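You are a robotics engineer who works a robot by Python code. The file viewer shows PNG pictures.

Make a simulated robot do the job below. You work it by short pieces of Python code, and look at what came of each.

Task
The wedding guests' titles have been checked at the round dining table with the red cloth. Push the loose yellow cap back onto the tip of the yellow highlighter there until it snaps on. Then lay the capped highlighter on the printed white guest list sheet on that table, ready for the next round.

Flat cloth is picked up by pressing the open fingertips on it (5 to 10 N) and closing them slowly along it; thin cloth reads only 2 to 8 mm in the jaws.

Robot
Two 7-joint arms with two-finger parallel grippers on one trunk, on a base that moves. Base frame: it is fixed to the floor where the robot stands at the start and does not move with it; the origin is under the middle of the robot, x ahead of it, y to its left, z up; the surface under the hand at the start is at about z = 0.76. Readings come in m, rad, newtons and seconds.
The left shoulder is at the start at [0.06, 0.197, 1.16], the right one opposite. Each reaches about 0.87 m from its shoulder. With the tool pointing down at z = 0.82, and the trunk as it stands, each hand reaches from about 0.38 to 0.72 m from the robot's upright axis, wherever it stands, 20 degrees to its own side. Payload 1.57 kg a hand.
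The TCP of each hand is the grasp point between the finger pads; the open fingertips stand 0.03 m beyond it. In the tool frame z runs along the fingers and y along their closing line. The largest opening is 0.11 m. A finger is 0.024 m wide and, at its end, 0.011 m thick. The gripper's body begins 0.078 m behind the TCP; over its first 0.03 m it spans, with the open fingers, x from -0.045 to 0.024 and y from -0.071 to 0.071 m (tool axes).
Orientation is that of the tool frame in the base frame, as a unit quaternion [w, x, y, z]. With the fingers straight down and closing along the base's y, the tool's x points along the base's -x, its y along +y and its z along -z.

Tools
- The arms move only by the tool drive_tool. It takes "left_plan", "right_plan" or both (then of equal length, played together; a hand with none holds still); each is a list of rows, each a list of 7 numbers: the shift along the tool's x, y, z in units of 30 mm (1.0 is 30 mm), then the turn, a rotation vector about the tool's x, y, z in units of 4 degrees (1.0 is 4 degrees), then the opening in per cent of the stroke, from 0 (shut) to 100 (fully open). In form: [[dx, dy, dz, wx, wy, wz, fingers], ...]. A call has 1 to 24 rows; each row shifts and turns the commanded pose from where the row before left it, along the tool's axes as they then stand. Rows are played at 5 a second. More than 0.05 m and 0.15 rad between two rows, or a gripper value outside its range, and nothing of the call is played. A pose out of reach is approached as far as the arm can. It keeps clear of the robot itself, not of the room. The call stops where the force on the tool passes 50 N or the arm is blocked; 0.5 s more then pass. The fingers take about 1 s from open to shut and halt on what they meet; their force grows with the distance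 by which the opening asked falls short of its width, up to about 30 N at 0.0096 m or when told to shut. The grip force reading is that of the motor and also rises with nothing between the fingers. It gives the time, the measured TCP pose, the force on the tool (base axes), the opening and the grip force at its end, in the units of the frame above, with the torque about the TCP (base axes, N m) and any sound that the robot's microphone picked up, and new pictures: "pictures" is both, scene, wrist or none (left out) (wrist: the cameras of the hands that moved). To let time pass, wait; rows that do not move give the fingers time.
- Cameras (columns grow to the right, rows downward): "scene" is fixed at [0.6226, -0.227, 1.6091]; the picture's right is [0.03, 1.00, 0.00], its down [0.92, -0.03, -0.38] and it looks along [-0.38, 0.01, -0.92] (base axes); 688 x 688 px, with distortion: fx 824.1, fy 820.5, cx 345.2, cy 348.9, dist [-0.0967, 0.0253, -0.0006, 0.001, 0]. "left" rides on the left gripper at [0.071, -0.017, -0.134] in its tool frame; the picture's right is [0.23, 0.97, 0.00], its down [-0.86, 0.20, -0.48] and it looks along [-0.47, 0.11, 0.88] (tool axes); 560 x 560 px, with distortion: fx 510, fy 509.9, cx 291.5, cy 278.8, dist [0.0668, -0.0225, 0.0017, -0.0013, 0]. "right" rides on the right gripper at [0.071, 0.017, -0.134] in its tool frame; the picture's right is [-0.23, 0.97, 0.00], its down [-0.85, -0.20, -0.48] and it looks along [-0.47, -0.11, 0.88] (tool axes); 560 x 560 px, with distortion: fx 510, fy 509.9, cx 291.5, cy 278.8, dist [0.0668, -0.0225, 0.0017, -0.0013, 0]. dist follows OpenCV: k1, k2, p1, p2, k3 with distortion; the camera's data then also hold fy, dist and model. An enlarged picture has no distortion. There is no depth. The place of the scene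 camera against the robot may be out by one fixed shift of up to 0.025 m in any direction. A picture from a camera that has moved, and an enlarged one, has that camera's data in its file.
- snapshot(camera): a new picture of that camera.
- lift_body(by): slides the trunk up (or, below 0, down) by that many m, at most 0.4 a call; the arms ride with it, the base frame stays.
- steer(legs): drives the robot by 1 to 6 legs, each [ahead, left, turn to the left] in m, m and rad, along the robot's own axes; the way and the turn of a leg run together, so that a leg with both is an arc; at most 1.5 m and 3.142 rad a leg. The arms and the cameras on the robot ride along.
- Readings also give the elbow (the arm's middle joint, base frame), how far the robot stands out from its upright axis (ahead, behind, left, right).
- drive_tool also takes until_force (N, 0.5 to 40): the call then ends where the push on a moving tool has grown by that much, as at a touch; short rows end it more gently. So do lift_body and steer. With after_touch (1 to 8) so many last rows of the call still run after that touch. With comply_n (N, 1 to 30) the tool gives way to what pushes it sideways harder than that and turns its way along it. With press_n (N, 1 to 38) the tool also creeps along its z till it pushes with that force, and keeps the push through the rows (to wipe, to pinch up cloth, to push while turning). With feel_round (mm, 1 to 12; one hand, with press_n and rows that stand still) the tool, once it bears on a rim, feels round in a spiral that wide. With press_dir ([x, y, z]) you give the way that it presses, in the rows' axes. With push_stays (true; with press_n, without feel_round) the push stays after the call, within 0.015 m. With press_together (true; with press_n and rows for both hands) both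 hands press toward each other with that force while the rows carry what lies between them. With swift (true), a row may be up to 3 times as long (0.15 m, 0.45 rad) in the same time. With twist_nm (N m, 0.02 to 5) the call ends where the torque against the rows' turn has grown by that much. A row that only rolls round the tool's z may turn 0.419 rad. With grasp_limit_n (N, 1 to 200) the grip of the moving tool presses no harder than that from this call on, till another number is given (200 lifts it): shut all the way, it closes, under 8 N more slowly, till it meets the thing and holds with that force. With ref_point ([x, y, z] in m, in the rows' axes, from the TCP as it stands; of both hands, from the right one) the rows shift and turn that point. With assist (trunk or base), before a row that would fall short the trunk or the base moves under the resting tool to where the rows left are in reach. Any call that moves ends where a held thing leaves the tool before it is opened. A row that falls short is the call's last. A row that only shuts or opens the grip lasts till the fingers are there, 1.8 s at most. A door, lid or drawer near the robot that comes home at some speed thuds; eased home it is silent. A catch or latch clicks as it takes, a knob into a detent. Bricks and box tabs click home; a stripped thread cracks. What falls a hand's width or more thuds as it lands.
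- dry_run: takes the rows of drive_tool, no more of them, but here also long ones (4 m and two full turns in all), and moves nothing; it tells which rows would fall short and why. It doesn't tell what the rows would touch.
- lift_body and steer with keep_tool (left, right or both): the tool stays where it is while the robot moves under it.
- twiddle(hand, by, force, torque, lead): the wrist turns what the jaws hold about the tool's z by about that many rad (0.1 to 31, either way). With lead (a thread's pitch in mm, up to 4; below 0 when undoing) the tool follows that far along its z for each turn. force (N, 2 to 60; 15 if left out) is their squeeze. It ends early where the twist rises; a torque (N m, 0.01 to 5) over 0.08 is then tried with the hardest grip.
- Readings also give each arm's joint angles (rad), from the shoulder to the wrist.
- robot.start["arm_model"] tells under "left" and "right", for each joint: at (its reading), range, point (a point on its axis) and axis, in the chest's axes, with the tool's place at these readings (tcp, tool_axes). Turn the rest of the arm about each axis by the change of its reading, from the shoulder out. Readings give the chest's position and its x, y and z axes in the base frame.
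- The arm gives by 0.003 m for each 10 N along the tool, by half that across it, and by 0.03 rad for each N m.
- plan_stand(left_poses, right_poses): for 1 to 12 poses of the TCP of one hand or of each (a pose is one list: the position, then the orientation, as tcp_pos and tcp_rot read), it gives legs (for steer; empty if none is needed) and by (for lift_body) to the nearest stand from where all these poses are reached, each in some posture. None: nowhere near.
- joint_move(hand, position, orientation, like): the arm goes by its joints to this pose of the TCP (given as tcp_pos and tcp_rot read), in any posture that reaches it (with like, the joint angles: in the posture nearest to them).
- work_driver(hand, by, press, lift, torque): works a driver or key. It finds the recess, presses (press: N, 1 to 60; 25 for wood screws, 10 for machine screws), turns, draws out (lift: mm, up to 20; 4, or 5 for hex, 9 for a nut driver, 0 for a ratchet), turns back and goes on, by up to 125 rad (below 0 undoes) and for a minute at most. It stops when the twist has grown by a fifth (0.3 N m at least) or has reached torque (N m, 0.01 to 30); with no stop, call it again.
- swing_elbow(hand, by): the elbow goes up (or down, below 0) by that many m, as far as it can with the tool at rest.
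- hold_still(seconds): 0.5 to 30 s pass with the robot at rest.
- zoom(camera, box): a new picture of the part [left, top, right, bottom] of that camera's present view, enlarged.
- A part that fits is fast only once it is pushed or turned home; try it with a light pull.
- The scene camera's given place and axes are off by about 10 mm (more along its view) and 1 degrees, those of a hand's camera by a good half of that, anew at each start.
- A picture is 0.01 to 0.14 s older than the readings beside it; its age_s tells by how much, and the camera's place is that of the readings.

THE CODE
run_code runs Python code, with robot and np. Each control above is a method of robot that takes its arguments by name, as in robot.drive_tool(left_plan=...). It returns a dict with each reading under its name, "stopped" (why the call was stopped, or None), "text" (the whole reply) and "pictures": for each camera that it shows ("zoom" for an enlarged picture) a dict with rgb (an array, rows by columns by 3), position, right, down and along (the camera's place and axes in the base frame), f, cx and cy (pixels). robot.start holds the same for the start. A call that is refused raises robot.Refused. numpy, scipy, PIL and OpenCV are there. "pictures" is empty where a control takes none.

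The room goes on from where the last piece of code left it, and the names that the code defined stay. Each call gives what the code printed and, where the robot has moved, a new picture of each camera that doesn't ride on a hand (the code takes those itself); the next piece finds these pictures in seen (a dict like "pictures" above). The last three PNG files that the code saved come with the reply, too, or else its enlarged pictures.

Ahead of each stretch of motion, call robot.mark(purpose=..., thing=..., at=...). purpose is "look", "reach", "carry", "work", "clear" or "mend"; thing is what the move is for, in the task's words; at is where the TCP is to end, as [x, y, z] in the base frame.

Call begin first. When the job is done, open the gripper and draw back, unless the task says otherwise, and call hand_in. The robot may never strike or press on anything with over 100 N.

Request:
begin()

```text
The code runs in /workdir/runs/start0.
time_s: 0.0
left_tcp_pos: [0.3065, -0.0605, 1.0499]
left_tcp_rot: [0.0, 0.0, 1.0, 0.0]
left_wrist_force: [-0.5, 0.1, 0.2]
left_moment: [-0.02, -0.01, -0.01]
left_opening: 0.1101
left_grasp_force: 0.1
left_joint angles: [-0.443, 0.192, 0.398, 2.066, -0.094, 0.899, 0.894]
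left_elbow: [0.1368, 0.1463, 1.4599]
right_tcp_pos: [0.3503, -0.3906, 0.9657]
right_tcp_rot: [0.0, 0.001, 1.0, 0.001]
right_wrist_force: [0.2, 0.1, 0.0]
right_moment: [-0.01, 0.0, 0.01]
right_opening: 0.1099
right_grasp_force: 0.0
right_joint angles: [0.595, 0.342, 0.01, 2.18, -0.005, 0.618, -0.581]
right_elbow: [0.1742, -0.2757, 1.4415]
trunk travel left (down, up): [-0.655, 0.335]
robot x, y, heading: [-0.0001, -0.0007, -0.004]
stands out: [0.406, 0.29, 0.285, 0.461]
chest position: [0.0024, -0.002, 1.1599]
chest axes: [[1.0, 0.0, -0.0015], [0.0, 1.0, 0.0015], [0.0015, -0.0015, 1.0]]
at 0 s; pictures: scene
```

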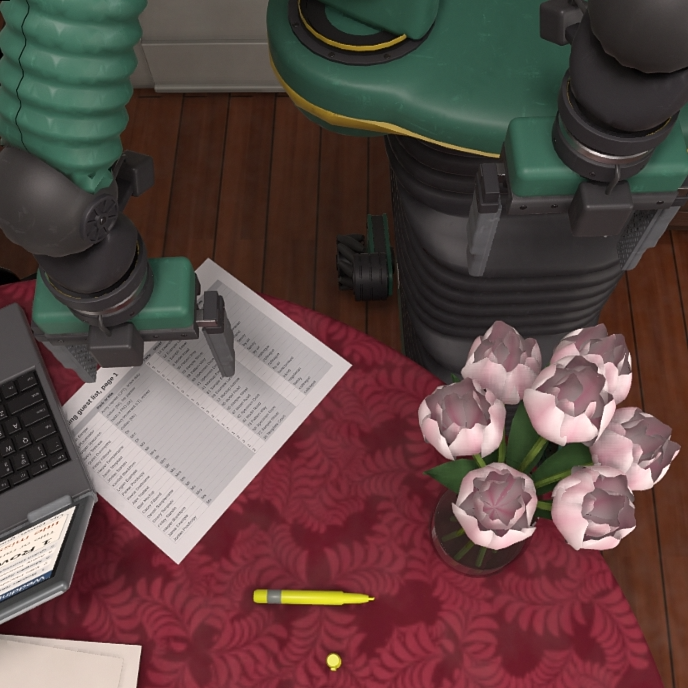

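```python
from PIL import Image
import json
print({k:v for k,v in robot.start.items() if k not in('pictures',)})
sc=robot.start['pictures']['scene']
print({k:v for k,v in sc.items() if k!='rgb'})
z1=robot.zoom(camera='scene',box=[240,548,390,688])
z2=robot.zoom(camera='scene',box=[304,630,364,688])
print(z1['text'],z2['text'])
Image.fromarray(z1['pictures']['zoom']['rgb']).save('a.png')
Image.fromarray(z2['pictures']['zoom']['rgb']).save('b.png')
l=robot.snapshot(camera='left');r=robot.snapshot(camera='right')
Image.fromarray(np.hstack([l['pictures']['left']['rgb'],r['pictures']['right']['rgb']])).save('c.png')
```

```text
{'stopped': None, 'text': 'time_s: 0.0\nleft_tcp_pos: [0.3065, -0.0605, 1.0499]\nleft_tcp_rot: [0.0, 0.0, 1.0, 0.0]\nleft_wrist_force: [-0.5, 0.1, 0.2]\nleft_moment: [-0.02, -0.01, -0.01]\nleft_opening: 0.1101\nleft_grasp_force: 0.1\nleft_joint angles: [-0.443, 0.192, 0.398, 2.066, -0.094, 0.899, 0.894]\nleft_elbow: [0.1368, 0.1463, 1.4599]\nright_tcp_pos: [0.3503, -0.3906, 0.9657]\nright_tcp_rot: [0.0, 0.001, 1.0, 0.001]\nright_wrist_force: [0.2, 0.1, 0.0]\nright_moment: [-0.01, 0.0, 0.01]\nright_opening: 0.1099\nright_grasp_force: 0.0\nright_joint angles: [0.595, 0.342, 0.01, 2.18, -0.005, 0.618, -0.581]\nright_elbow: [0.1742, -0.2757, 1.4415]\ntrunk travel left (down, up): [-0.655, 0.335]\nrobot x, y, heading: [-0.0001, -0.0007, -0.004]\nstands out: [0.406, 0.29, 0.285, 0.461]\nchest position: [0.0024, -0.002, 1.1599]\nchest axes: [[1.0, 0.0, -0.0015], [0.0, 1.0, 0.0015], [0.0015, -0.0015, 1.0]]', 'time_s': 0.0, 'left_tcp_pos': [0.3065, -0.0605, 1.0499], 'left_tcp_rot': [0.0, 0.0, 1.0, 0.0], 'left_wrist_force': [-0.5, 0.1, 0.2], 'left_moment': [-0.02, -0.01, -0.01], 'left_opening': 0.1101, 'left_grasp_force': 0.1, 'left_joint angles': [-0.443, 0.192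, 0.398, 2.066, -0.094, 0.899, 0.894], 'left_elbow': [0.1368, 0.1463, 1.4599], 'right_tcp_pos': [0.3503, -0.3906, 0.9657], 'right_tcp_rot': [0.0, 0.001, 1.0, 0.001], 'right_wrist_force': [0.2, 0.1, 0.0], 'right_moment': [-0.01, 0.0, 0.01], 'right_opening': 0.1099, 'right_grasp_force': 0.0, 'right_joint angles': [0.595, 0.342, 0.01, 2.18, -0.005, 0.618, -0.581], 'right_elbow': [0.1742, -0.2757, 1.4415], 'trunk travel left (down, up)': [-0.655, 0.335], 'robot x, y, heading': [-0.0001, -0.0007, -0.004], 'stands out': [0.406, 0.29, 0.285, 0.461], 'chest position': [0.0024, -0.002, 1.1599], 'chest axes': [[1.0, 0.0, -0.0015], [0.0, 1.0, 0.0015], [0.0015, -0.0015, 1.0]], 'arm_model': {'left': {'at': [-0.44349, 0.19164, 0.39794, 2.0663, -0.09442, 0.89919, 0.89378], 'range': [[-2.25147, 2.25147], [-0.31416, 2.70526], [-2.56563, 2.56563], [0.03491, 2.56563], [-2.86234, 2.86234], [-2.00713, 2.00713], [-3.00197, 3.00197]], 'point': [[0.0584, 0.1988, -0.0992], [0.0583, 0.1989, 0.0008], [0.0742, 0.1914, 0.0923], [0.1344, 0.1478, 0.2996], [0.1995, 0.0722, 0.266], [0.303, -0.0564, 0.1357], [0.3031, -0.0566, 0.0657]], 'axis': [[-0.0015, 0.0015, 1.0], [0.4291, 0.9033, -0.0007], [-0.1707, 0.0803, -0.9821], [0.7393, 0.6694, -0.0738], [-0.492, 0.6116, 0.6196], [0.7793, 0.6266, 0.0003], [-0.0023, 0.0024, 1.0]], 'slides': [False, False, False, False, False, False, False], 'tcp': [0.3035, -0.057, -0.1073], 'tool_axes': [[-1.0, -0.0001, -0.0023], [-0.0001, 1.0, -0.0024], [0.0023, -0.0024, -1.0]]}, 'right': {'at': [0.59533, 0.34261, 0.00995, 2.18044, -0.00559, 0.61802, -0.58137], 'range': [[-2.25147, 2.25147], [-0.31416, 2.70526], [-2.56563, 2.56563], [0.03491, 2.56563], [-2.86234, 2.86234], [-2.00713, 2.00713], [-3.00197, 3.00197]], 'point': [[0.0584, -0.1956, -0.0987], [0.0583, -0.1955, 0.0013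], [0.0841, -0.2129, 0.0892], [0.1721, -0.272, 0.2823], [0.2443, -0.3197, 0.2224], [0.3465, -0.3869, 0.0513], [0.3466, -0.387, -0.0187]], 'axis': [[0.0015, -0.0015, -1.0], [0.5608, 0.828, -0.0004], [0.2767, -0.1869, 0.9426], [0.553, 0.8332, 0.0029], [0.4859, -0.3197, -0.8134], [0.5492, 0.8357, -0.0004], [0.002, -0.0018, -1.0]], 'slides': [False, False, False, False, False, False, False], 'tcp': [0.347, -0.3874, -0.1917], 'tool_axes': [[-1.0, 0.0, -0.002], [0.0, 1.0, -0.0018], [0.002, -0.0018, -1.0]]}}}
{'position': array([ 0.6226, -0.227 ,  1.6091]), 'right': array([0.0316, 0.9995, 0.    ]), 'down': array([ 0.923 , -0.0291, -0.3836]), 'along': array([-0.3834,  0.0121, -0.9235]), 'f': 824.1, 'cx': 345.2, 'cy': 348.9, 'fy': 820.5, 'dist': array([-0.0967,  0.0253, -0.0006,  0.001 ,  0.    ]), 'model': 'radial', 'age_s': 0.115}
4.50 times; it has an f, cx and cy of its own 11.27 times; it has an f, cx and cy of its own
at 0 s; pictures: a.png, b.png, c.png
```

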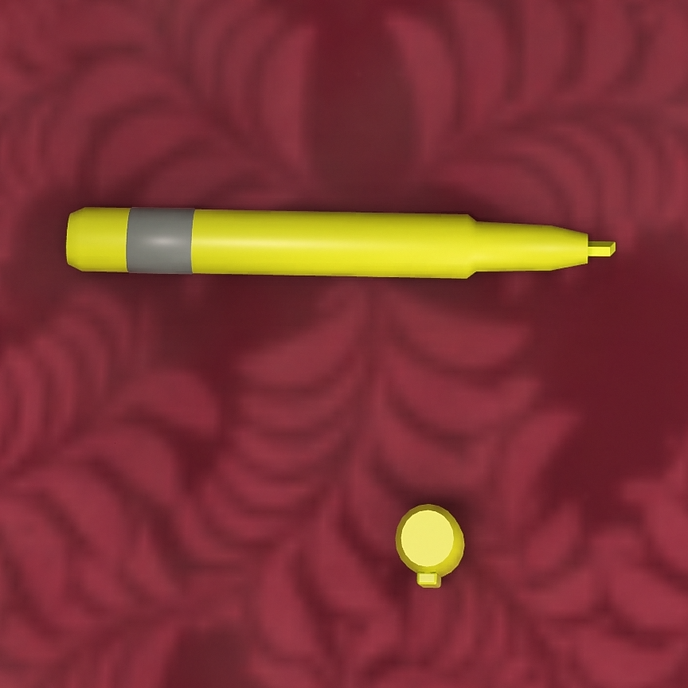

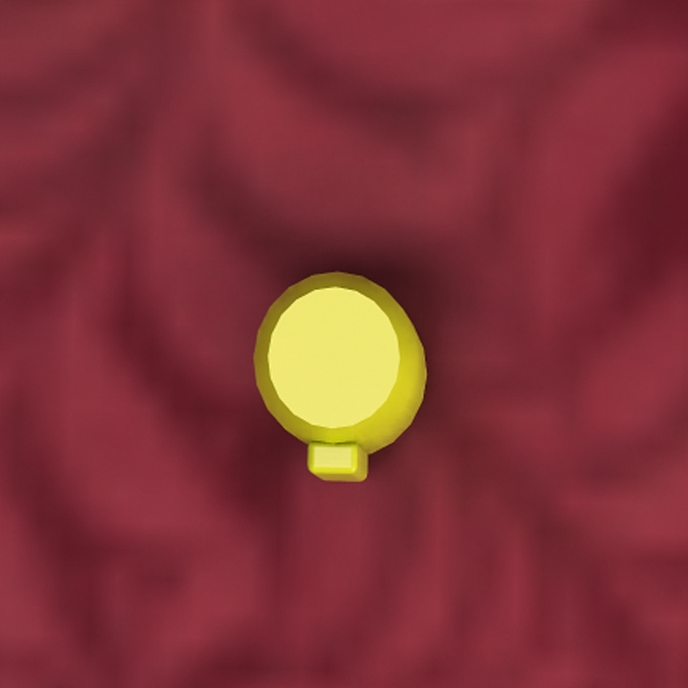

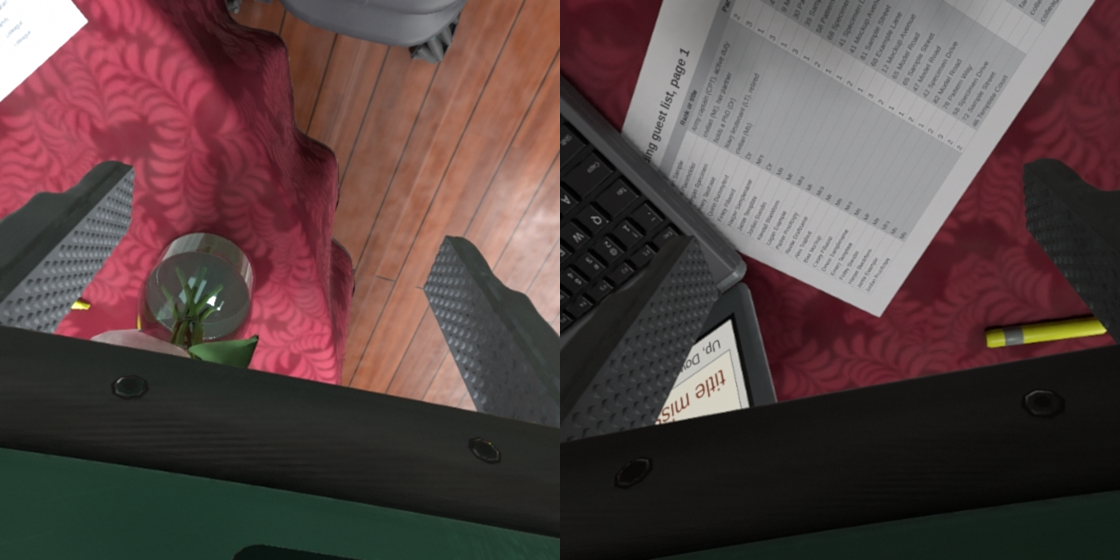

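```python
import cv2
from scipy.spatial.transform import Rotation as Rot
def ray(p,u,v):
    f=p['f'];fy=p.get('fy',f)
    if p.get('dist') is not None:
        K=np.array([[f,0,p['cx']],[0,fy,p['cy']],[0,0,1]])
        x,y=cv2.undistortPoints(np.array([[[u,v]]],float),K,np.array(p['dist'],float))[0,0]
    else: x,y=(u-p['cx'])/f,(v-p['cy'])/fy
    d=np.array(p['along'])+x*np.array(p['right'])+y*np.array(p['down'])
    return np.array(p['position']),d/np.linalg.norm(d)
def onz(p,u,v,z):
    o,d=ray(p,u,v);return o+d*(z-o[2])/d[2]
def proj(p,X):
    X=np.array(X,float)-p['position']
    c=np.array([X@p['right'],X@p['down'],X@p['along']])
    f=p['f'];fy=p.get('fy',f)
    K=np.array([[f,0,p['cx']],[0,fy,p['cy']],[0,0,1]])
    dist=np.array(p['dist'],float) if p.get('dist') is not None else np.zeros(5)
    return cv2.projectPoints(c.reshape(1,3),np.zeros(3),np.zeros(3),K,dist)[0][0,0]
def tri(*rs):
    A=np.zeros((3,3));b=np.zeros(3)
    for o,d in rs:
        M=np.eye(3)-np.outer(d,d);A+=M;b+=M@o
    X=np.linalg.solve(A,b)
    return X,[np.linalg.norm(np.cross(X-o,d)) for o,d in rs]
np.set_printoptions(precision=4,suppress=True)
Z1=z1['pictures']['zoom'];Z2=z2['pictures']['zoom'];L0=l['pictures']['left'];R0=r['pictures']['right']
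print({k:v for k,v in Z1.items() if k!='rgb'})
print({k:v for k,v in L0.items() if k!='rgb'})
for n,uv in dict(butt=(66,239),band0=(128,240),band1=(192,241),sh=(472,246),neck=(552,248),cone=(588,248),tip=(615,248),e1=(300,210),e2=(300,276),n1=(490,222),n2=(490,271)).items():
    print(n,onz(Z1,*uv,0.768))
print('cap top',onz(Z2,333,358,0.80), onz(Z2,254,358,0.80),onz(Z2,333,272,0.80),onz(Z2,333,475,0.80))
print('paper',[onz(sc,*uv,0.76) for uv in [(208,258),(352,365),(179,564)]])
print('tri paper corner',tri(ray(sc,179,564),ray(R0,880-560,317)))
print('tri paper corner2',tri(ray(sc,352,365),ray(L0,87,21)))
print('butt',tri(ray(Z1,66,239),ray(R0,987-560,337)))
print('tip',tri(ray(Z1,615,248),ray(L0,89,306)))
print('vase',onz(sc,478,528,0.76),onz(L0,200,280,0.76))
print('table edge',[onz(sc,*uv,0.76) for uv in [(0,283),(280,300),(400,352),(610,570),(660,688)]])
for z in (0.95,1.0,1.05,1.1):
    print(z,[onz(sc,*uv,z)[:2] for uv in [(420,420),(500,322),(680,450),(495,548),(460,420),(495,505)]])
print('laptop',[onz(sc,*uv,0.78) for uv in [(20,305),(95,492)]],onz(sc,70,590,0.95))
z3=robot.zoom(camera='scene',box=[388,300,688,600]);Image.fromarray(z3['pictures']['zoom']['rgb']).save('a.png')
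z4=robot.zoom(camera='scene',box=[0,250,400,688]);Image.fromarray(z4['pictures']['zoom']['rgb']).save('b.png')
```

```text
{'position': array([ 0.6226, -0.227 ,  1.6091]), 'right': array([0.0316, 0.9995, 0.    ]), 'down': array([ 0.923 , -0.0291, -0.3836]), 'along': array([-0.3834,  0.0121, -0.9235]), 'f': 3710.6, 'cx': 483.3, 'cy': -890.8, 'age_s': 0.115}
{'position': array([ 0.236 , -0.077 ,  1.1832]), 'right': array([-0.2276,  0.9737,  0.0016]), 'down': array([0.8555, 0.1993, 0.478 ]), 'along': array([ 0.4652,  0.1102, -0.8784]), 'f': 510.0, 'cx': 291.5, 'cy': 278.8, 'fy': 509.9, 'dist': array([ 0.0668, -0.0225,  0.0017, -0.0013,  0.    ]), 'model': 'radial', 'age_s': 0.116}
butt [ 0.537  -0.3153  0.768 ]
band0 [ 0.5376 -0.3018  0.768 ]
band1 [ 0.5382 -0.2878  0.768 ]
sh [ 0.5412 -0.2269  0.768 ]
neck [ 0.5422 -0.2095  0.768 ]
cone [ 0.5424 -0.2017  0.768 ]
tip [ 0.5426 -0.1958  0.768 ]
e1 [ 0.5325 -0.2642  0.768 ]
e2 [ 0.5463 -0.2644  0.768 ]
n1 [ 0.5363 -0.2228  0.768 ]
n2 [ 0.5466 -0.2231  0.768 ]
cap top [ 0.6012 -0.2378  0.8   ] [ 0.601  -0.2442  0.8   ] [ 0.5946 -0.2376  0.8   ] [ 0.61  -0.238  0.8  ]
paper [array([ 0.149 , -0.3733,  0.76  ]), array([ 0.2897, -0.209 ,  0.76  ]), array([ 0.5025, -0.3923,  0.76  ])]
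tri paper corner (array([ 0.5016, -0.398 ,  0.7509]), [np.float64(0.0038684137631165515), np.float64(0.0038684137631164765)])
tri paper corner2 (array([ 0.2877, -0.2126,  0.7623]), [np.float64(0.004501480073604701), np.float64(0.004501480073604631)])
butt (array([ 0.5365, -0.3187,  0.7567]), [np.float64(0.002327646930043129), np.float64(0.002327646930043128)])
tip (array([ 0.5387, -0.2016,  0.7557]), [np.float64(0.0068414472742485246), np.float64(0.006841447274248517)])
vase [ 0.4749 -0.0856  0.76  ] [ 0.4809 -0.1076  0.76  ]
table edge [array([ 0.1731, -0.6192,  0.76  ]), array([ 0.2069, -0.2886,  0.76  ]), array([ 0.2758, -0.155 ,  0.76  ]), array([0.5235, 0.0458, 0.76  ]), array([0.64  , 0.0798, 0.76  ])]
0.95 [array([ 0.4157, -0.1578]), array([ 0.3275, -0.0813]), array([0.4499, 0.0587]), array([ 0.5244, -0.1051]), array([ 0.4168, -0.1243]), array([ 0.4898, -0.1018])]
1.0 [array([ 0.4313, -0.1631]), array([ 0.3499, -0.0924]), array([0.463, 0.037]), array([ 0.5318, -0.1144]), array([ 0.4324, -0.1321]), array([ 0.4999, -0.1113])]
1.05 [array([ 0.447 , -0.1683]), array([ 0.3723, -0.1034]), array([0.4761, 0.0153]), array([ 0.5393, -0.1236]), array([ 0.448 , -0.1399]), array([ 0.51  , -0.1208])]
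1.1 [array([ 0.4627, -0.1736]), array([ 0.3947, -0.1145]), array([ 0.4892, -0.0063]), array([ 0.5467, -0.1328]), array([ 0.4636, -0.1477]), array([ 0.52  , -0.1303])]
laptop [array([ 0.2128, -0.5827,  0.78  ]), array([ 0.4302, -0.4783,  0.78  ])] [ 0.5481 -0.4411  0.95  ]
at 0 s; pictures: a.png, b.png
```

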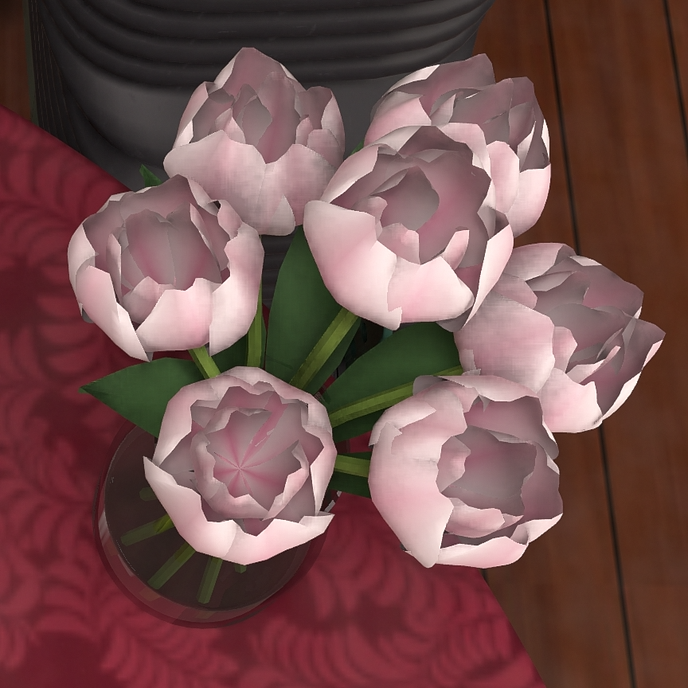

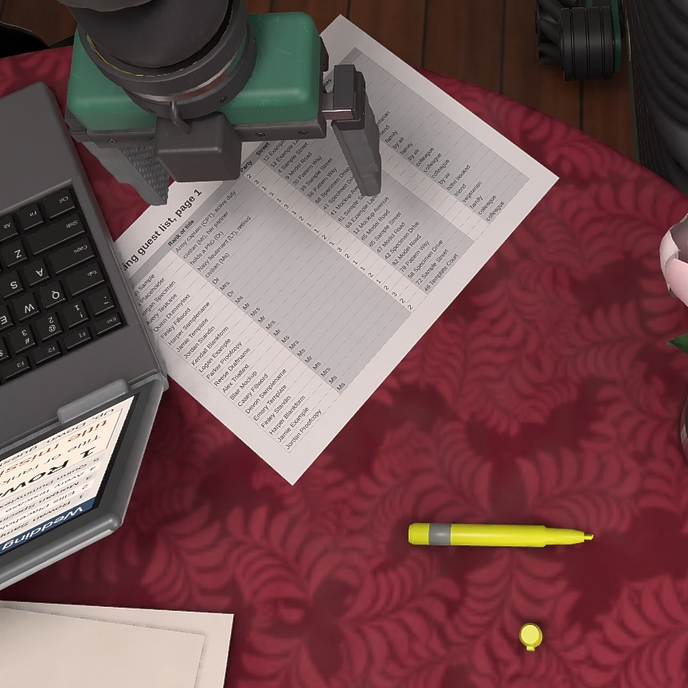

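```python
def zoom(cam,box):
    return robot.zoom(camera=cam,box=[int(b) for b in box])['pictures']['zoom']
def gam(a,g=0.6): return (255*(a/255.)**g).astype(np.uint8)
def save(a,n): Image.fromarray(a if isinstance(a,np.ndarray) else a['rgb']).save(n)
za=zoom('left',[180,0,500,320]);save(gam(za['rgb'],0.8),'a.png')
zb=zoom('scene',[0,200,140,340]);zc=zoom('scene',[0,470,170,640])
save(gam(np.hstack([zb['rgb'],zc['rgb']])),'b.png')
zd=zoom('scene',[300,80,688,468]);save(gam(zd['rgb'],0.5),'c.png')
P=np.array([onz(sc,*uv,0.755)[:2] for uv in [(0,283),(280,300),(400,352),(610,570),(660,688)]])
s=np.linalg.lstsq(np.c_[2*P,np.ones(5)],(P**2).sum(1),rcond=None)[0];print(s[:2],np.sqrt(s[2]+s[:2]@s[:2]))
print('wheel',onz(sc,365,265,0.05),onz(L0,435,45,0.05),'basefront',onz(L0,370,45,0.25),'wall',onz(sc,200,95,0))
```

```text
[ 0.7659 -0.5089] 0.6052463174217443
wheel [-0.2186 -0.1581  0.05  ] [0.2516 0.2237 0.05  ] basefront [0.2723 0.0664 0.25  ] wall [-0.7356 -0.5418  0.    ]
at 0 s; pictures: a.png, b.png, c.png
```

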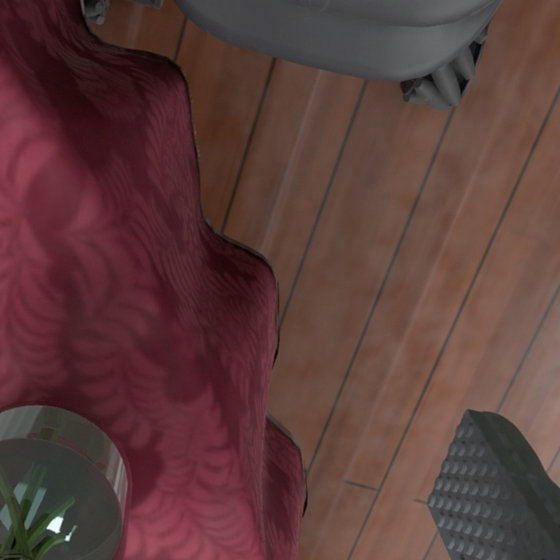

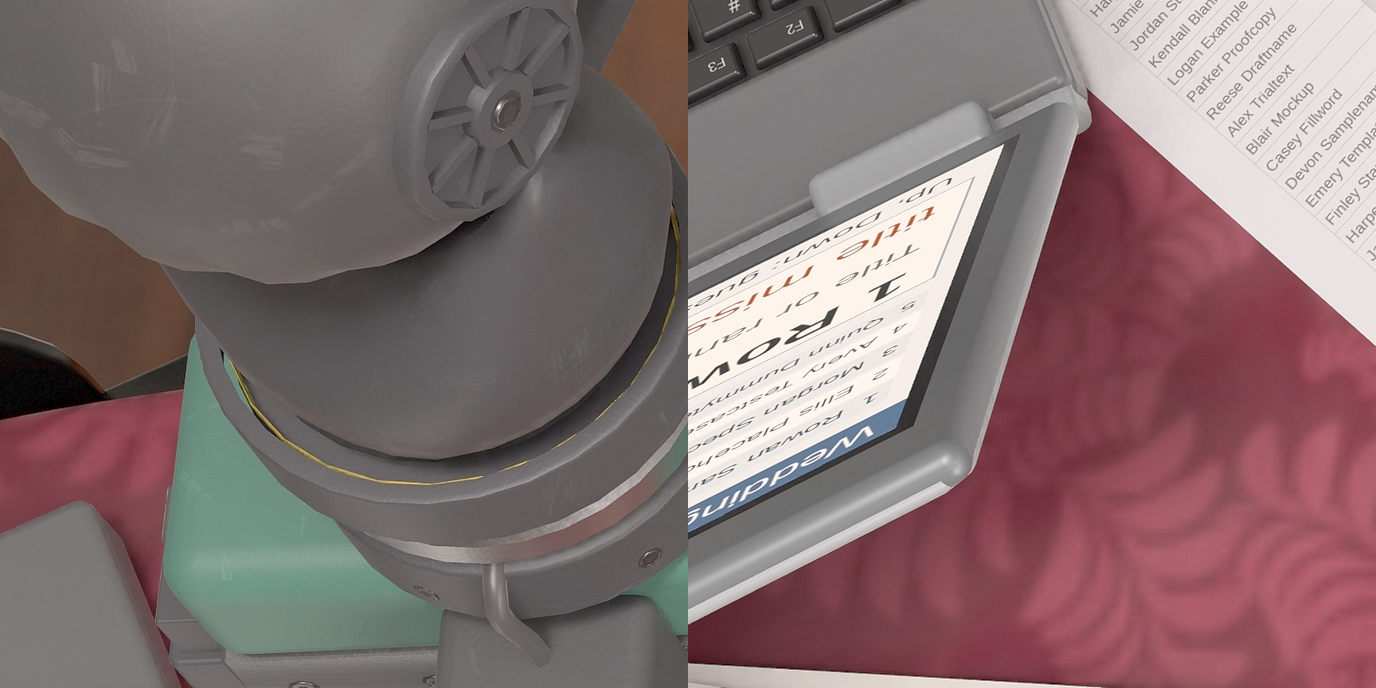

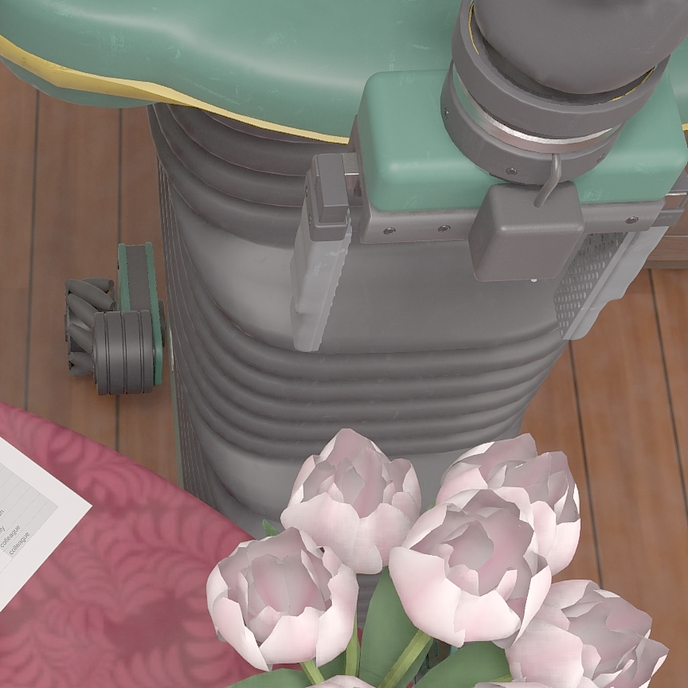

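```python
from scipy.optimize import least_squares
AM=robot.start['arm_model']
def q2R(q): return Rot.from_quat([q[1],q[2],q[3],q[0]]).as_matrix()
def R2q(R):
    q=Rot.from_matrix(R).as_quat();return [float(q[3]),float(q[0]),float(q[1]),float(q[2])]
def Rz(d): return Rot.from_euler('z',d,degrees=True).as_matrix()
def Ry(d): return Rot.from_euler('y',d,degrees=True).as_matrix()
def Rx(d): return Rot.from_euler('x',d,degrees=True).as_matrix()
def Ra(a,d): return Rot.from_rotvec(np.array(a)/np.linalg.norm(a)*np.radians(d)).as_matrix()
DOWN=np.diag([-1.,1,-1])
def fk(h,q,cp,cR):
    m=AM[h];R=np.eye(3);t=np.zeros(3);pts=[]
    for i in range(7):
        p=np.array(m['point'][i]);a=np.array(m['axis'][i]);a=a/np.linalg.norm(a)
        pts.append(cp+cR@(R@p+t))
        Ri=Rot.from_rotvec(a*(q[i]-m['at'][i])).as_matrix()
        t=R@(p-Ri@p)+t;R=R@Ri
    return cp+cR@(R@np.array(m['tcp'])+t),cR@R@np.array(m['tool_axes']).T,pts
def ik(h,p,R,q0,cp,cR,w=0.01):
    rg=np.array(AM[h]['range']);q0=np.clip(q0,rg[:,0]+1e-3,rg[:,1]-1e-3)
    def f(q):
        P,Q,_=fk(h,q,cp,cR)
        return np.r_[P-p,0.3*Rot.from_matrix(Q@R.T).as_rotvec(),w*(q-q0)]
    s=least_squares(f,q0,bounds=(rg[:,0],rg[:,1]))
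    return s.x,np.linalg.norm(s.fun[:6])
VASE=np.array([0.475,-0.092])
def clear(pts,P):
    out=[]
    for a,b in((pts[3],pts[5]),(pts[5],P)):
        X=a+np.linspace(0,1,20)[:,None]*(b-a)
        d=np.linalg.norm(X[:,:2]-VASE,axis=1);i=d.argmin();out.append((round(d[i],3),round(X[i,2],2)))
    return [tuple(map(float,o)) for o in out]
def follow(h,q,poses,cp,cR,n=8,verbose=True):
    for p,R in poses:
        P0,Q0,_=fk(h,q,cp,cR);rv=Rot.from_matrix(R@Q0.T).as_rotvec();worst=9
        for s in np.linspace(0,1,n+1)[1:]:
            q,e=ik(h,P0+s*(p-P0),Rot.from_rotvec(rv*s).as_matrix()@Q0,q,cp,cR)
            P,Q,pts=fk(h,q,cp,cR);c=clear(pts,P);worst=min(worst,c[0][0],c[1][0])
        if verbose: print(h,'q',q.round(2),'err %.4f'%e,'elbow',pts[3].round(3),'wrist',pts[5].round(3),c,worst)
    return q
S=robot.start
cp=np.array([-0.06,-0.2,1.16]);cR=np.eye(3)
ql=np.array(S['left_joint angles']);qr=np.array(S['right_joint angles'])
for s in np.linspace(0,1,6):
    c=np.array([0,0,1.16])*(1-s)+cp*s
    ql,_=ik('left',np.array(S['left_tcp_pos']),DOWN,ql,c,cR);qr,_=ik('right',np.array(S['right_tcp_pos']),DOWN,qr,c,cR)
print(ql,qr)
for yaw in(-92.7,87.3):
    follow('right',qr,[(np.array([0.539,-0.28,0.785]),Rz(yaw)@DOWN),(np.array([0.37,-0.35,0.89]),Rz(yaw)@DOWN)],cp,cR)
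for hd,t in((15,45),(20,45),(20,35)):
    RL=Rz(hd)@Ry(-t)@DOWN
    print(hd,t,RL[:,2])
    follow('left',ql,[(np.array([0.36,-0.25,0.9]),Rz(hd/2)@Ry(-t/2)@DOWN),(np.array([0.5,-0.275,0.86]),RL),(np.array([0.59,-0.242,0.795]),RL),(np.array([0.48,-0.28,0.86]),RL),(np.array([0.37,-0.24,0.87]),Rx(-90)@Ry(-t)@DOWN)],cp,cR)
RL=Rz(20)@Ry(-45)@DOWN
print(robot.plan_stand(left_poses=[[0.59,-0.242,0.795]+R2q(RL)],right_poses=[[0.539,-0.28,0.785]+R2q(Rz(-92.7)@DOWN)])['text'])
```

```text
[-0.0617  0.0703  0.1341  2.2152 -0.0144  0.8585  0.2051] [ 0.0769  0.364   0.1017  2.1588 -0.0585  0.6228  0.0656]
right q [-0.35  1.29 -0.27  1.08  0.36  0.82  1.64] err 0.0004 elbow [ 0.291 -0.298  1.215] wrist [ 0.539 -0.28   1.028] [(0.192, 1.07), (0.199, 0.79)] 0.192
right q [-0.35  0.63 -0.27  2.08  0.35  0.48  1.44] err 0.0001 elbow [ 0.199 -0.332  1.392] wrist [ 0.37  -0.35   1.133] [(0.278, 1.13), (0.278, 1.13)] 0.198
right q [-0.02  1.31  0.37  1.08 -0.49  0.84 -1.06] err 0.0004 elbow [ 0.306 -0.377  1.212] wrist [ 0.538 -0.28   1.028] [(0.198, 1.03), (0.198, 1.03)] 0.198
right q [ 0.21  0.65  0.39  2.08 -0.49  0.5  -0.98] err 0.0001 elbow [ 0.21  -0.427  1.389] wrist [ 0.37  -0.35   1.133] [(0.279, 1.13), (0.279, 0.89)] 0.201
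15 45 [ 0.683   0.183  -0.7071]
left q [-1.04  0.66 -0.32  2.07 -0.54  0.23  1.46] err 0.0003 elbow [ 0.117 -0.183  1.385] wrist [ 0.268 -0.262  1.125] [(0.268, 1.12), (0.195, 0.9)] 0.154
left q [-1.27  1.22 -0.71  1.61 -0.48  0.2   1.78] err 0.0001 elbow [ 0.109 -0.281  1.244] wrist [ 0.334 -0.319  1.032] [(0.268, 1.03), (0.185, 0.86)] 0.176
left q [-0.96  1.44 -0.63  1.23 -0.5   0.22  1.7 ] err 0.0001 elbow [ 0.194 -0.245  1.173] wrist [ 0.424 -0.286  0.967] [(0.201, 0.97), (0.175, 0.87)] 0.175
left q [-1.33  1.21 -0.73  1.66 -0.46  0.2   1.81] err 0.0000 elbow [ 0.091 -0.287  1.246] wrist [ 0.314 -0.325  1.032] [(0.283, 1.03), (0.188, 0.86)] 0.176
left q [-1.16  1.68 -0.52  2.14  0.42 -2.01  2.32] err 0.0005 elbow [ 0.137 -0.274  1.096] wrist [ 0.198 -0.069  0.87 ] [(0.278, 0.87), (0.179, 0.87)] 0.17
20 45 [ 0.6645  0.2418 -0.7071]
left q [-1.04  0.67 -0.31  2.06 -0.55  0.26  1.51] err 0.0003 elbow [ 0.118 -0.184  1.384] wrist [ 0.269 -0.266  1.125] [(0.27, 1.12), (0.195, 0.9)] 0.154
left q [-1.23  1.21 -0.66  1.55 -0.51  0.33  1.85] err 0.0001 elbow [ 0.119 -0.277  1.245] wrist [ 0.339 -0.334  1.032] [(0.278, 1.03), (0.185, 0.86)] 0.176
left q [-0.93  1.45 -0.58  1.15 -0.52  0.35  1.75] err 0.0001 elbow [ 0.2  -0.24  1.17] wrist [ 0.428 -0.301  0.967] [(0.214, 0.98), (0.18, 0.85)] 0.18
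left q [-1.29  1.2  -0.67  1.6  -0.5   0.32  1.88] err 0.0000 elbow [ 0.102 -0.283  1.248] wrist [ 0.319 -0.339  1.032] [(0.292, 1.03), (0.188, 0.86)] 0.179
left q [-1.16  1.68 -0.52  2.14  0.42 -2.01  2.32] err 0.0003 elbow [ 0.136 -0.274  1.096] wrist [ 0.198 -0.068  0.87 ] [(0.278, 0.87), (0.179, 0.87)] 0.171
20 35 [ 0.539   0.1962 -0.8192]
left q [-0.88  0.65 -0.17  2.01 -0.44  0.33  1.33] err 0.0002 elbow [ 0.14  -0.163  1.387] wrist [ 0.288 -0.263  1.132] [(0.253, 1.13), (0.195, 0.9)] 0.154
left q [-1.02  1.09 -0.45  1.5  -0.45  0.39  1.6 ] err 0.0001 elbow [ 0.162 -0.24   1.277] wrist [ 0.369 -0.323  1.059] [(0.254, 1.06), (0.185, 0.86)] 0.176
left q [-0.74  1.36 -0.35  1.08 -0.45  0.44  1.45] err 0.0001 elbow [ 0.235 -0.203  1.192] wrist [ 0.459 -0.29   0.994] [(0.19, 1.04), (0.18, 0.88)] 0.18
left q [-1.08  1.07 -0.47  1.56 -0.45  0.38  1.64] err 0.0001 elbow [ 0.147 -0.248  1.282] wrist [ 0.349 -0.328  1.059] [(0.267, 1.06), (0.188, 0.86)] 0.179
left q [-0.46  1.45 -0.21  2.08 -0.57 -2.01  1.54] err 0.0007 elbow [ 0.282 -0.133  1.164] wrist [ 0.231 -0.041  0.87 ] [(0.198, 1.16), (0.171, 0.87)] 0.161
legs: [[0.075, -0.075, 0.0], [0.0, 0.0, -0.262]]
by: -0.1
at 0 s; pictures: scene
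```

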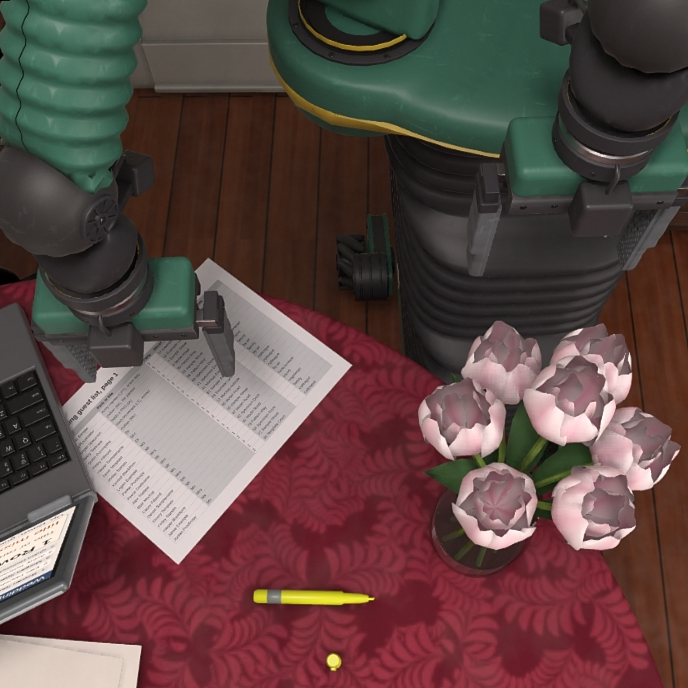

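```python
C=np.array([0.7659,-0.5089])
hem=[(85,25),(110,45),(150,52),(182,70),(195,140),(205,220),(240,243),(273,270),(279,330),(270,410),(300,450),(306,500),(300,555)]
for z in (0.6,0.5,0.4,0.3,0.15,0.02):
    X=np.array([onz(za,*uv,z)[:2] for uv in hem])
    s=np.linalg.lstsq(np.c_[2*X,np.ones(len(X))],(X**2).sum(1),rcond=None)[0]
    d=X-C
    print(z,np.linalg.norm(d,axis=1).round(3),np.degrees(np.arctan2(d[:,1],d[:,0]))[[3,7,10]].round(1))
for z in (0.05,0.15,0.25,0.35):
    print(z,[onz(za,*uv,z)[:2] for uv in [(178,0),(215,40),(310,68),(400,80),(495,10),(95,20),(450,105)]])
ze=zoom('left',[210,0,330,120]);save(gam(ze['rgb'],0.7),'a.png')
zf=zoom('left',[270,0,490,110]);save(gam(zf['rgb'],0.7),'b.png')
```

```text
0.6 [0.626 0.63  0.646 0.655 0.64  0.621 0.635 0.647 0.638 0.616 0.631 0.631
 0.624] [138.6 126.9 115. ]
0.5 [0.616 0.62  0.639 0.65  0.633 0.613 0.629 0.645 0.636 0.615 0.636 0.639
 0.637] [138.1 124.4 110.4]
0.4 [0.606 0.611 0.633 0.646 0.626 0.605 0.625 0.644 0.636 0.617 0.644 0.653
 0.657] [137.7 121.9 105.9]
0.3 [0.596 0.602 0.626 0.641 0.62  0.597 0.621 0.645 0.639 0.623 0.657 0.672
 0.682] [137.3 119.4 101.6]
0.15 [0.582 0.588 0.617 0.634 0.611 0.587 0.617 0.648 0.646 0.637 0.683 0.708
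 0.73 ] [136.7 115.6  95.4]
0.02 [0.569 0.576 0.608 0.628 0.603 0.58  0.616 0.652 0.656 0.655 0.711 0.746
 0.78 ] [136.1 112.4  90.4]
0.05 [array([ 0.2435, -0.0934]), array([ 0.2728, -0.0441]), array([0.276 , 0.0687]), array([0.2645, 0.1732]), array([0.1727, 0.2525]), array([ 0.2839, -0.1795]), array([0.2765, 0.2389])]
0.15 [array([ 0.2429, -0.092 ]), array([ 0.2696, -0.047 ]), array([0.2725, 0.0558]), array([0.262 , 0.1512]), array([0.1783, 0.2235]), array([ 0.2797, -0.1705]), array([0.2729, 0.211 ])]
0.25 [array([ 0.2422, -0.0905]), array([ 0.2663, -0.0499]), array([0.2689, 0.043 ]), array([0.2595, 0.1291]), array([0.1839, 0.1944]), array([ 0.2754, -0.1614]), array([0.2694, 0.1832])]
0.35 [array([ 0.2416, -0.0891]), array([ 0.2631, -0.0528]), array([0.2654, 0.0301]), array([0.2569, 0.107 ]), array([0.1895, 0.1653]), array([ 0.2712, -0.1524]), array([0.2658, 0.1553])]
at 0 s; pictures: a.png, b.png
```

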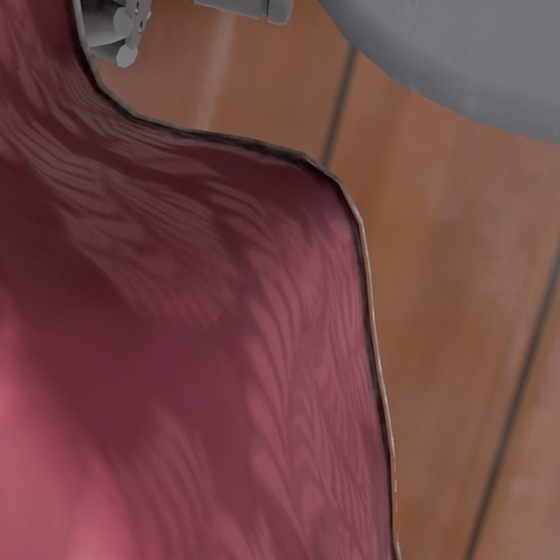

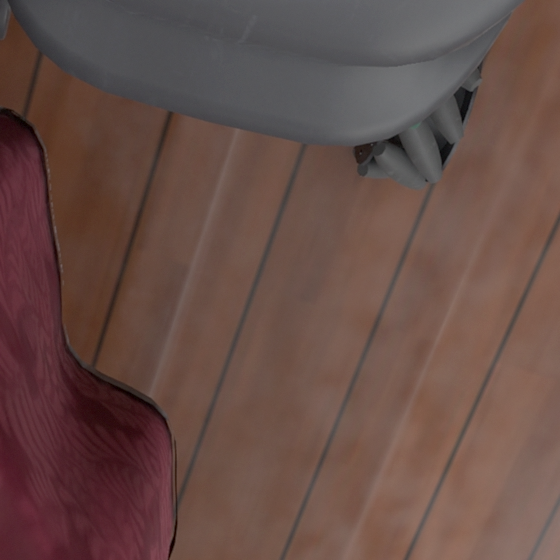

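```python
from scipy.interpolate import CubicSpline
from scipy.spatial.transform import RotationSpline
last=robot.start
def pose(h,s=None):
    s=s or last
    return np.array(s[h+'_tcp_pos'],float),q2R(s[h+'_tcp_rot'])
def ease(n,a=0.3):
    t=(np.arange(n)+0.5)/n;v=np.minimum(1,np.minimum(t,1-t)/a);v=np.sin(v*np.pi/2)
    return np.cumsum(v)/v.sum()
def path(h,wps,n,knots=None,start=None):
    p0,R0_=start or pose(h)
    Ps=np.array([p0]+[np.array(w[0],float) for w in wps]);Rs=Rot.from_matrix([R0_]+[w[1] for w in wps])
    if knots is None:
        d=[max(np.linalg.norm(Ps[i+1]-Ps[i]),0.2*(Rs[i+1]*Rs[i].inv()).magnitude(),1e-6) for i in range(len(wps))]
        knots=np.r_[0,np.cumsum(d)]/sum(d)
    s=np.clip(ease(n),0,1)
    P=CubicSpline(knots,Ps,bc_type='natural')(s);R=RotationSpline(knots,Rs)(s).as_matrix()
    return [(p0,R0_)]+list(zip(P,R))
def rows(ps,g):
    n=len(ps)-1
    g=np.full(n,g) if np.isscalar(g) else (np.linspace(g[0],g[1],n+1)[1:] if len(g)==2 and n!=2 else g)
    out=[]
    for i in range(n):
        (p,R),(p2,R2)=ps[i],ps[i+1]
        out.append([float(x) for x in np.r_[R.T@(p2-p)/0.03,np.degrees(Rot.from_matrix(R.T@R2).as_rotvec())/4,g[i]]])
    return out
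def drive(**k):
    global last
    last=robot.drive_tool(**k);print(last['text']);return last
RP=Rz(-2.7)@Rx(8)@Rz(-90)@DOWN
print(RP)
hov=np.array([0.539,-0.270,0.84])
pl=rows(path('right',[((0.47,-0.315,0.915),Rz(-2)@Rx(5)@Rz(-55)@DOWN),(hov,RP)],16),(100,38))
print(np.abs(np.array(pl)).max(0))
d=robot.dry_run(right_plan=pl);print(d['text'])
follow('right',np.array(S['right_joint angles']),[(hov,RP),(hov-[0,0,0.055],RP)],np.array(S['chest position']),np.eye(3))
```

```text
[[ 0.0466  0.9989  0.0066]
 [ 0.9892 -0.0471  0.139 ]
 [ 0.1392  0.     -0.9903]]
[ 0.4215  0.5656  0.5453  0.1587  0.1503  1.8453 96.125 ]
every row is in reach
right q [ 0.07  0.98 -0.22  1.54  0.5   0.72  1.03] err 0.0002 elbow [ 0.337 -0.223  1.305] wrist [ 0.537 -0.304  1.081] [(0.173, 1.22), (0.189, 0.84)] 0.173
right q [ 0.09  1.12 -0.19  1.47  0.53  0.64  1.01] err 0.0000 elbow [ 0.354 -0.23   1.266] wrist [ 0.538 -0.304  1.026] [(0.173, 1.19), (0.189, 0.79)] 0.173
at 0 s; pictures: scene
```

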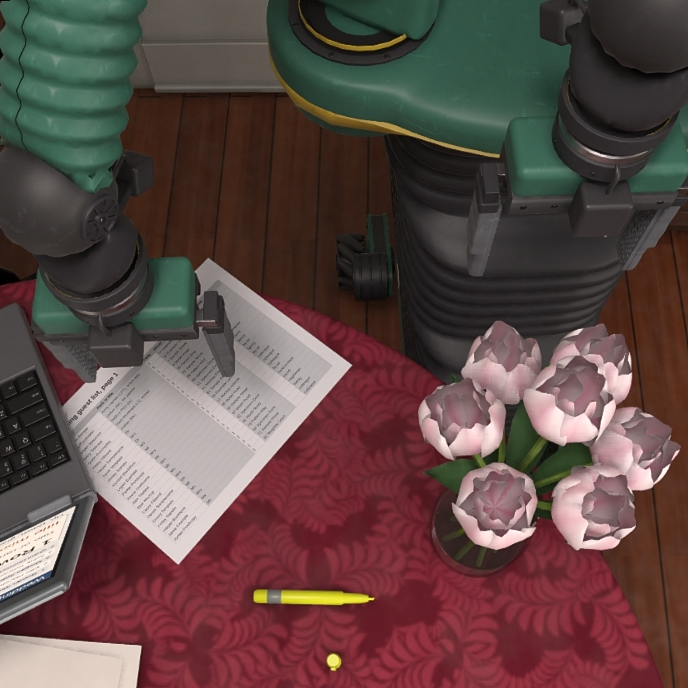

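```python
robot.mark(purpose='reach',thing='yellow highlighter',at=[0.539,-0.266,0.788])
r1=drive(right_plan=pl,pictures='both')
R1=r1['pictures']['right'];save(R1,'a.png')
```

```text
time_s: 4.3
left_tcp_pos: [0.3066, -0.0605, 1.0495]
left_tcp_rot: [-0.001, 0.0, 1.0, 0.001]
left_wrist_force: [-0.6, -0.6, 0.7]
left_moment: [0.02, -0.01, -0.01]
left_opening: 0.1101
left_grasp_force: 0.0
left_joint angles: [-0.445, 0.192, 0.398, 2.065, -0.096, 0.901, 0.897]
left_elbow: [0.1344, 0.1451, 1.4569]
right_tcp_pos: [0.5374, -0.2688, 0.8404]
right_tcp_rot: [-0.047, 0.72, 0.69, 0.048]
right_wrist_force: [-0.2, 0.3, -0.7]
right_moment: [-0.01, 0.01, 0.0]
right_opening: 0.0419
right_grasp_force: 0.1
right_joint angles: [0.066, 0.963, -0.206, 1.557, 0.475, 0.707, 1.049]
right_elbow: [0.3321, -0.2222, 1.3111]
right joints allow a turn about the tool's z of: [2.094, -5.061]
trunk travel left (down, up): [-0.655, 0.335]
robot x, y, heading: [-0.0001, -0.0007, -0.004]
stands out: [0.594, 0.29, 0.285, 0.355]
chest position: [0.0029, -0.0023, 1.1598]
chest axes: [[1.0, 0.0, -0.0021], [0.0, 1.0, 0.0011], [0.0021, -0.0011, 1.0]]
at 4 s; pictures: scene, a.png
```

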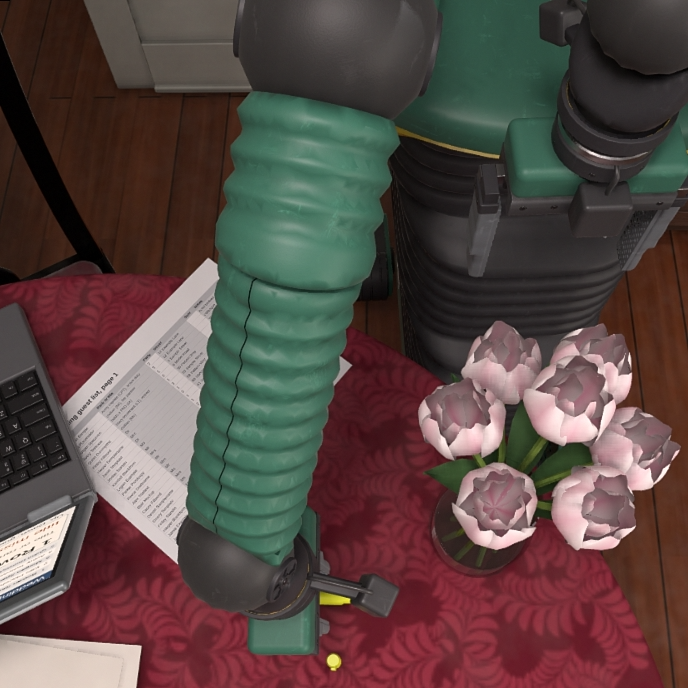

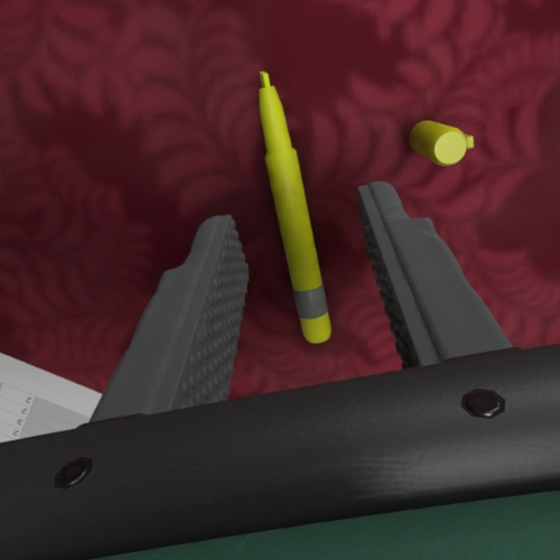

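```python
zg=zoom('right',[190,55,490,355]);save(zg,'a.png')
zh=zoom('right',[392,95,488,191]);save(zh,'b.png')
zi=zoom('scene',[240,520,410,688]);save(zi,'c.png')
print('butt',tri(ray(R0,987-560,337),ray(R1,318,339)),tri(ray(Z1,66,239),ray(R1,318,339)))
print('tip',tri(ray(L0,89,306),ray(R1,263,72)))
for z in(0.755,0.76,0.767):
    print(z,[onz(R1,*uv,z) for uv in[(263,72),(281,153),(318,339)]],onz(R1,425,136,z-0.007))
p,R=pose('right')
for sx in(-1,1):
    for sy in(-1,1):
        print(sx,sy,proj(zg,p+R@[sx*0.012,sy*0.021,0.03]),proj(zg,p+R@[sx*0.012,sy*0.021,0.0]))
```

```text
butt (array([ 0.5325, -0.3247,  0.7666]), [np.float64(0.0032741911544939186), np.float64(0.0032741911544940023)]) (array([ 0.5387, -0.3122,  0.7967]), [np.float64(0.0011460005416456653), np.float64(0.001146000541645706)])
tip (array([ 0.541 , -0.2091,  0.7492]), [np.float64(0.0009200370635944758), np.float64(0.0009200370635945276)])
0.755 [array([ 0.5418, -0.2084,  0.755 ]), array([ 0.54  , -0.2415,  0.755 ]), array([ 0.5329, -0.3337,  0.755 ])] [ 0.6025 -0.2521  0.748 ]
0.76 [array([ 0.5422, -0.2086,  0.76  ]), array([ 0.5404, -0.2409,  0.76  ]), array([ 0.5335, -0.3311,  0.76  ])] [ 0.6015 -0.2513  0.753 ]
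0.767 [array([ 0.5427, -0.2089,  0.767 ]), array([ 0.541 , -0.2402,  0.767 ]), array([ 0.5343, -0.3275,  0.767 ])] [ 0.6002 -0.2503  0.76  ]
-1 -1 [ 87.2031 423.1684] [ 71.0245 509.6515]
-1 1 [299.4861 378.8061] [318.6725 460.2528]
1 -1 [ 50.8889 311.6318] [ 27.097  384.9054]
1 1 [276.0654 261.4996] [292.4725 327.8974]
at 4 s; pictures: a.png, b.png, c.png
```

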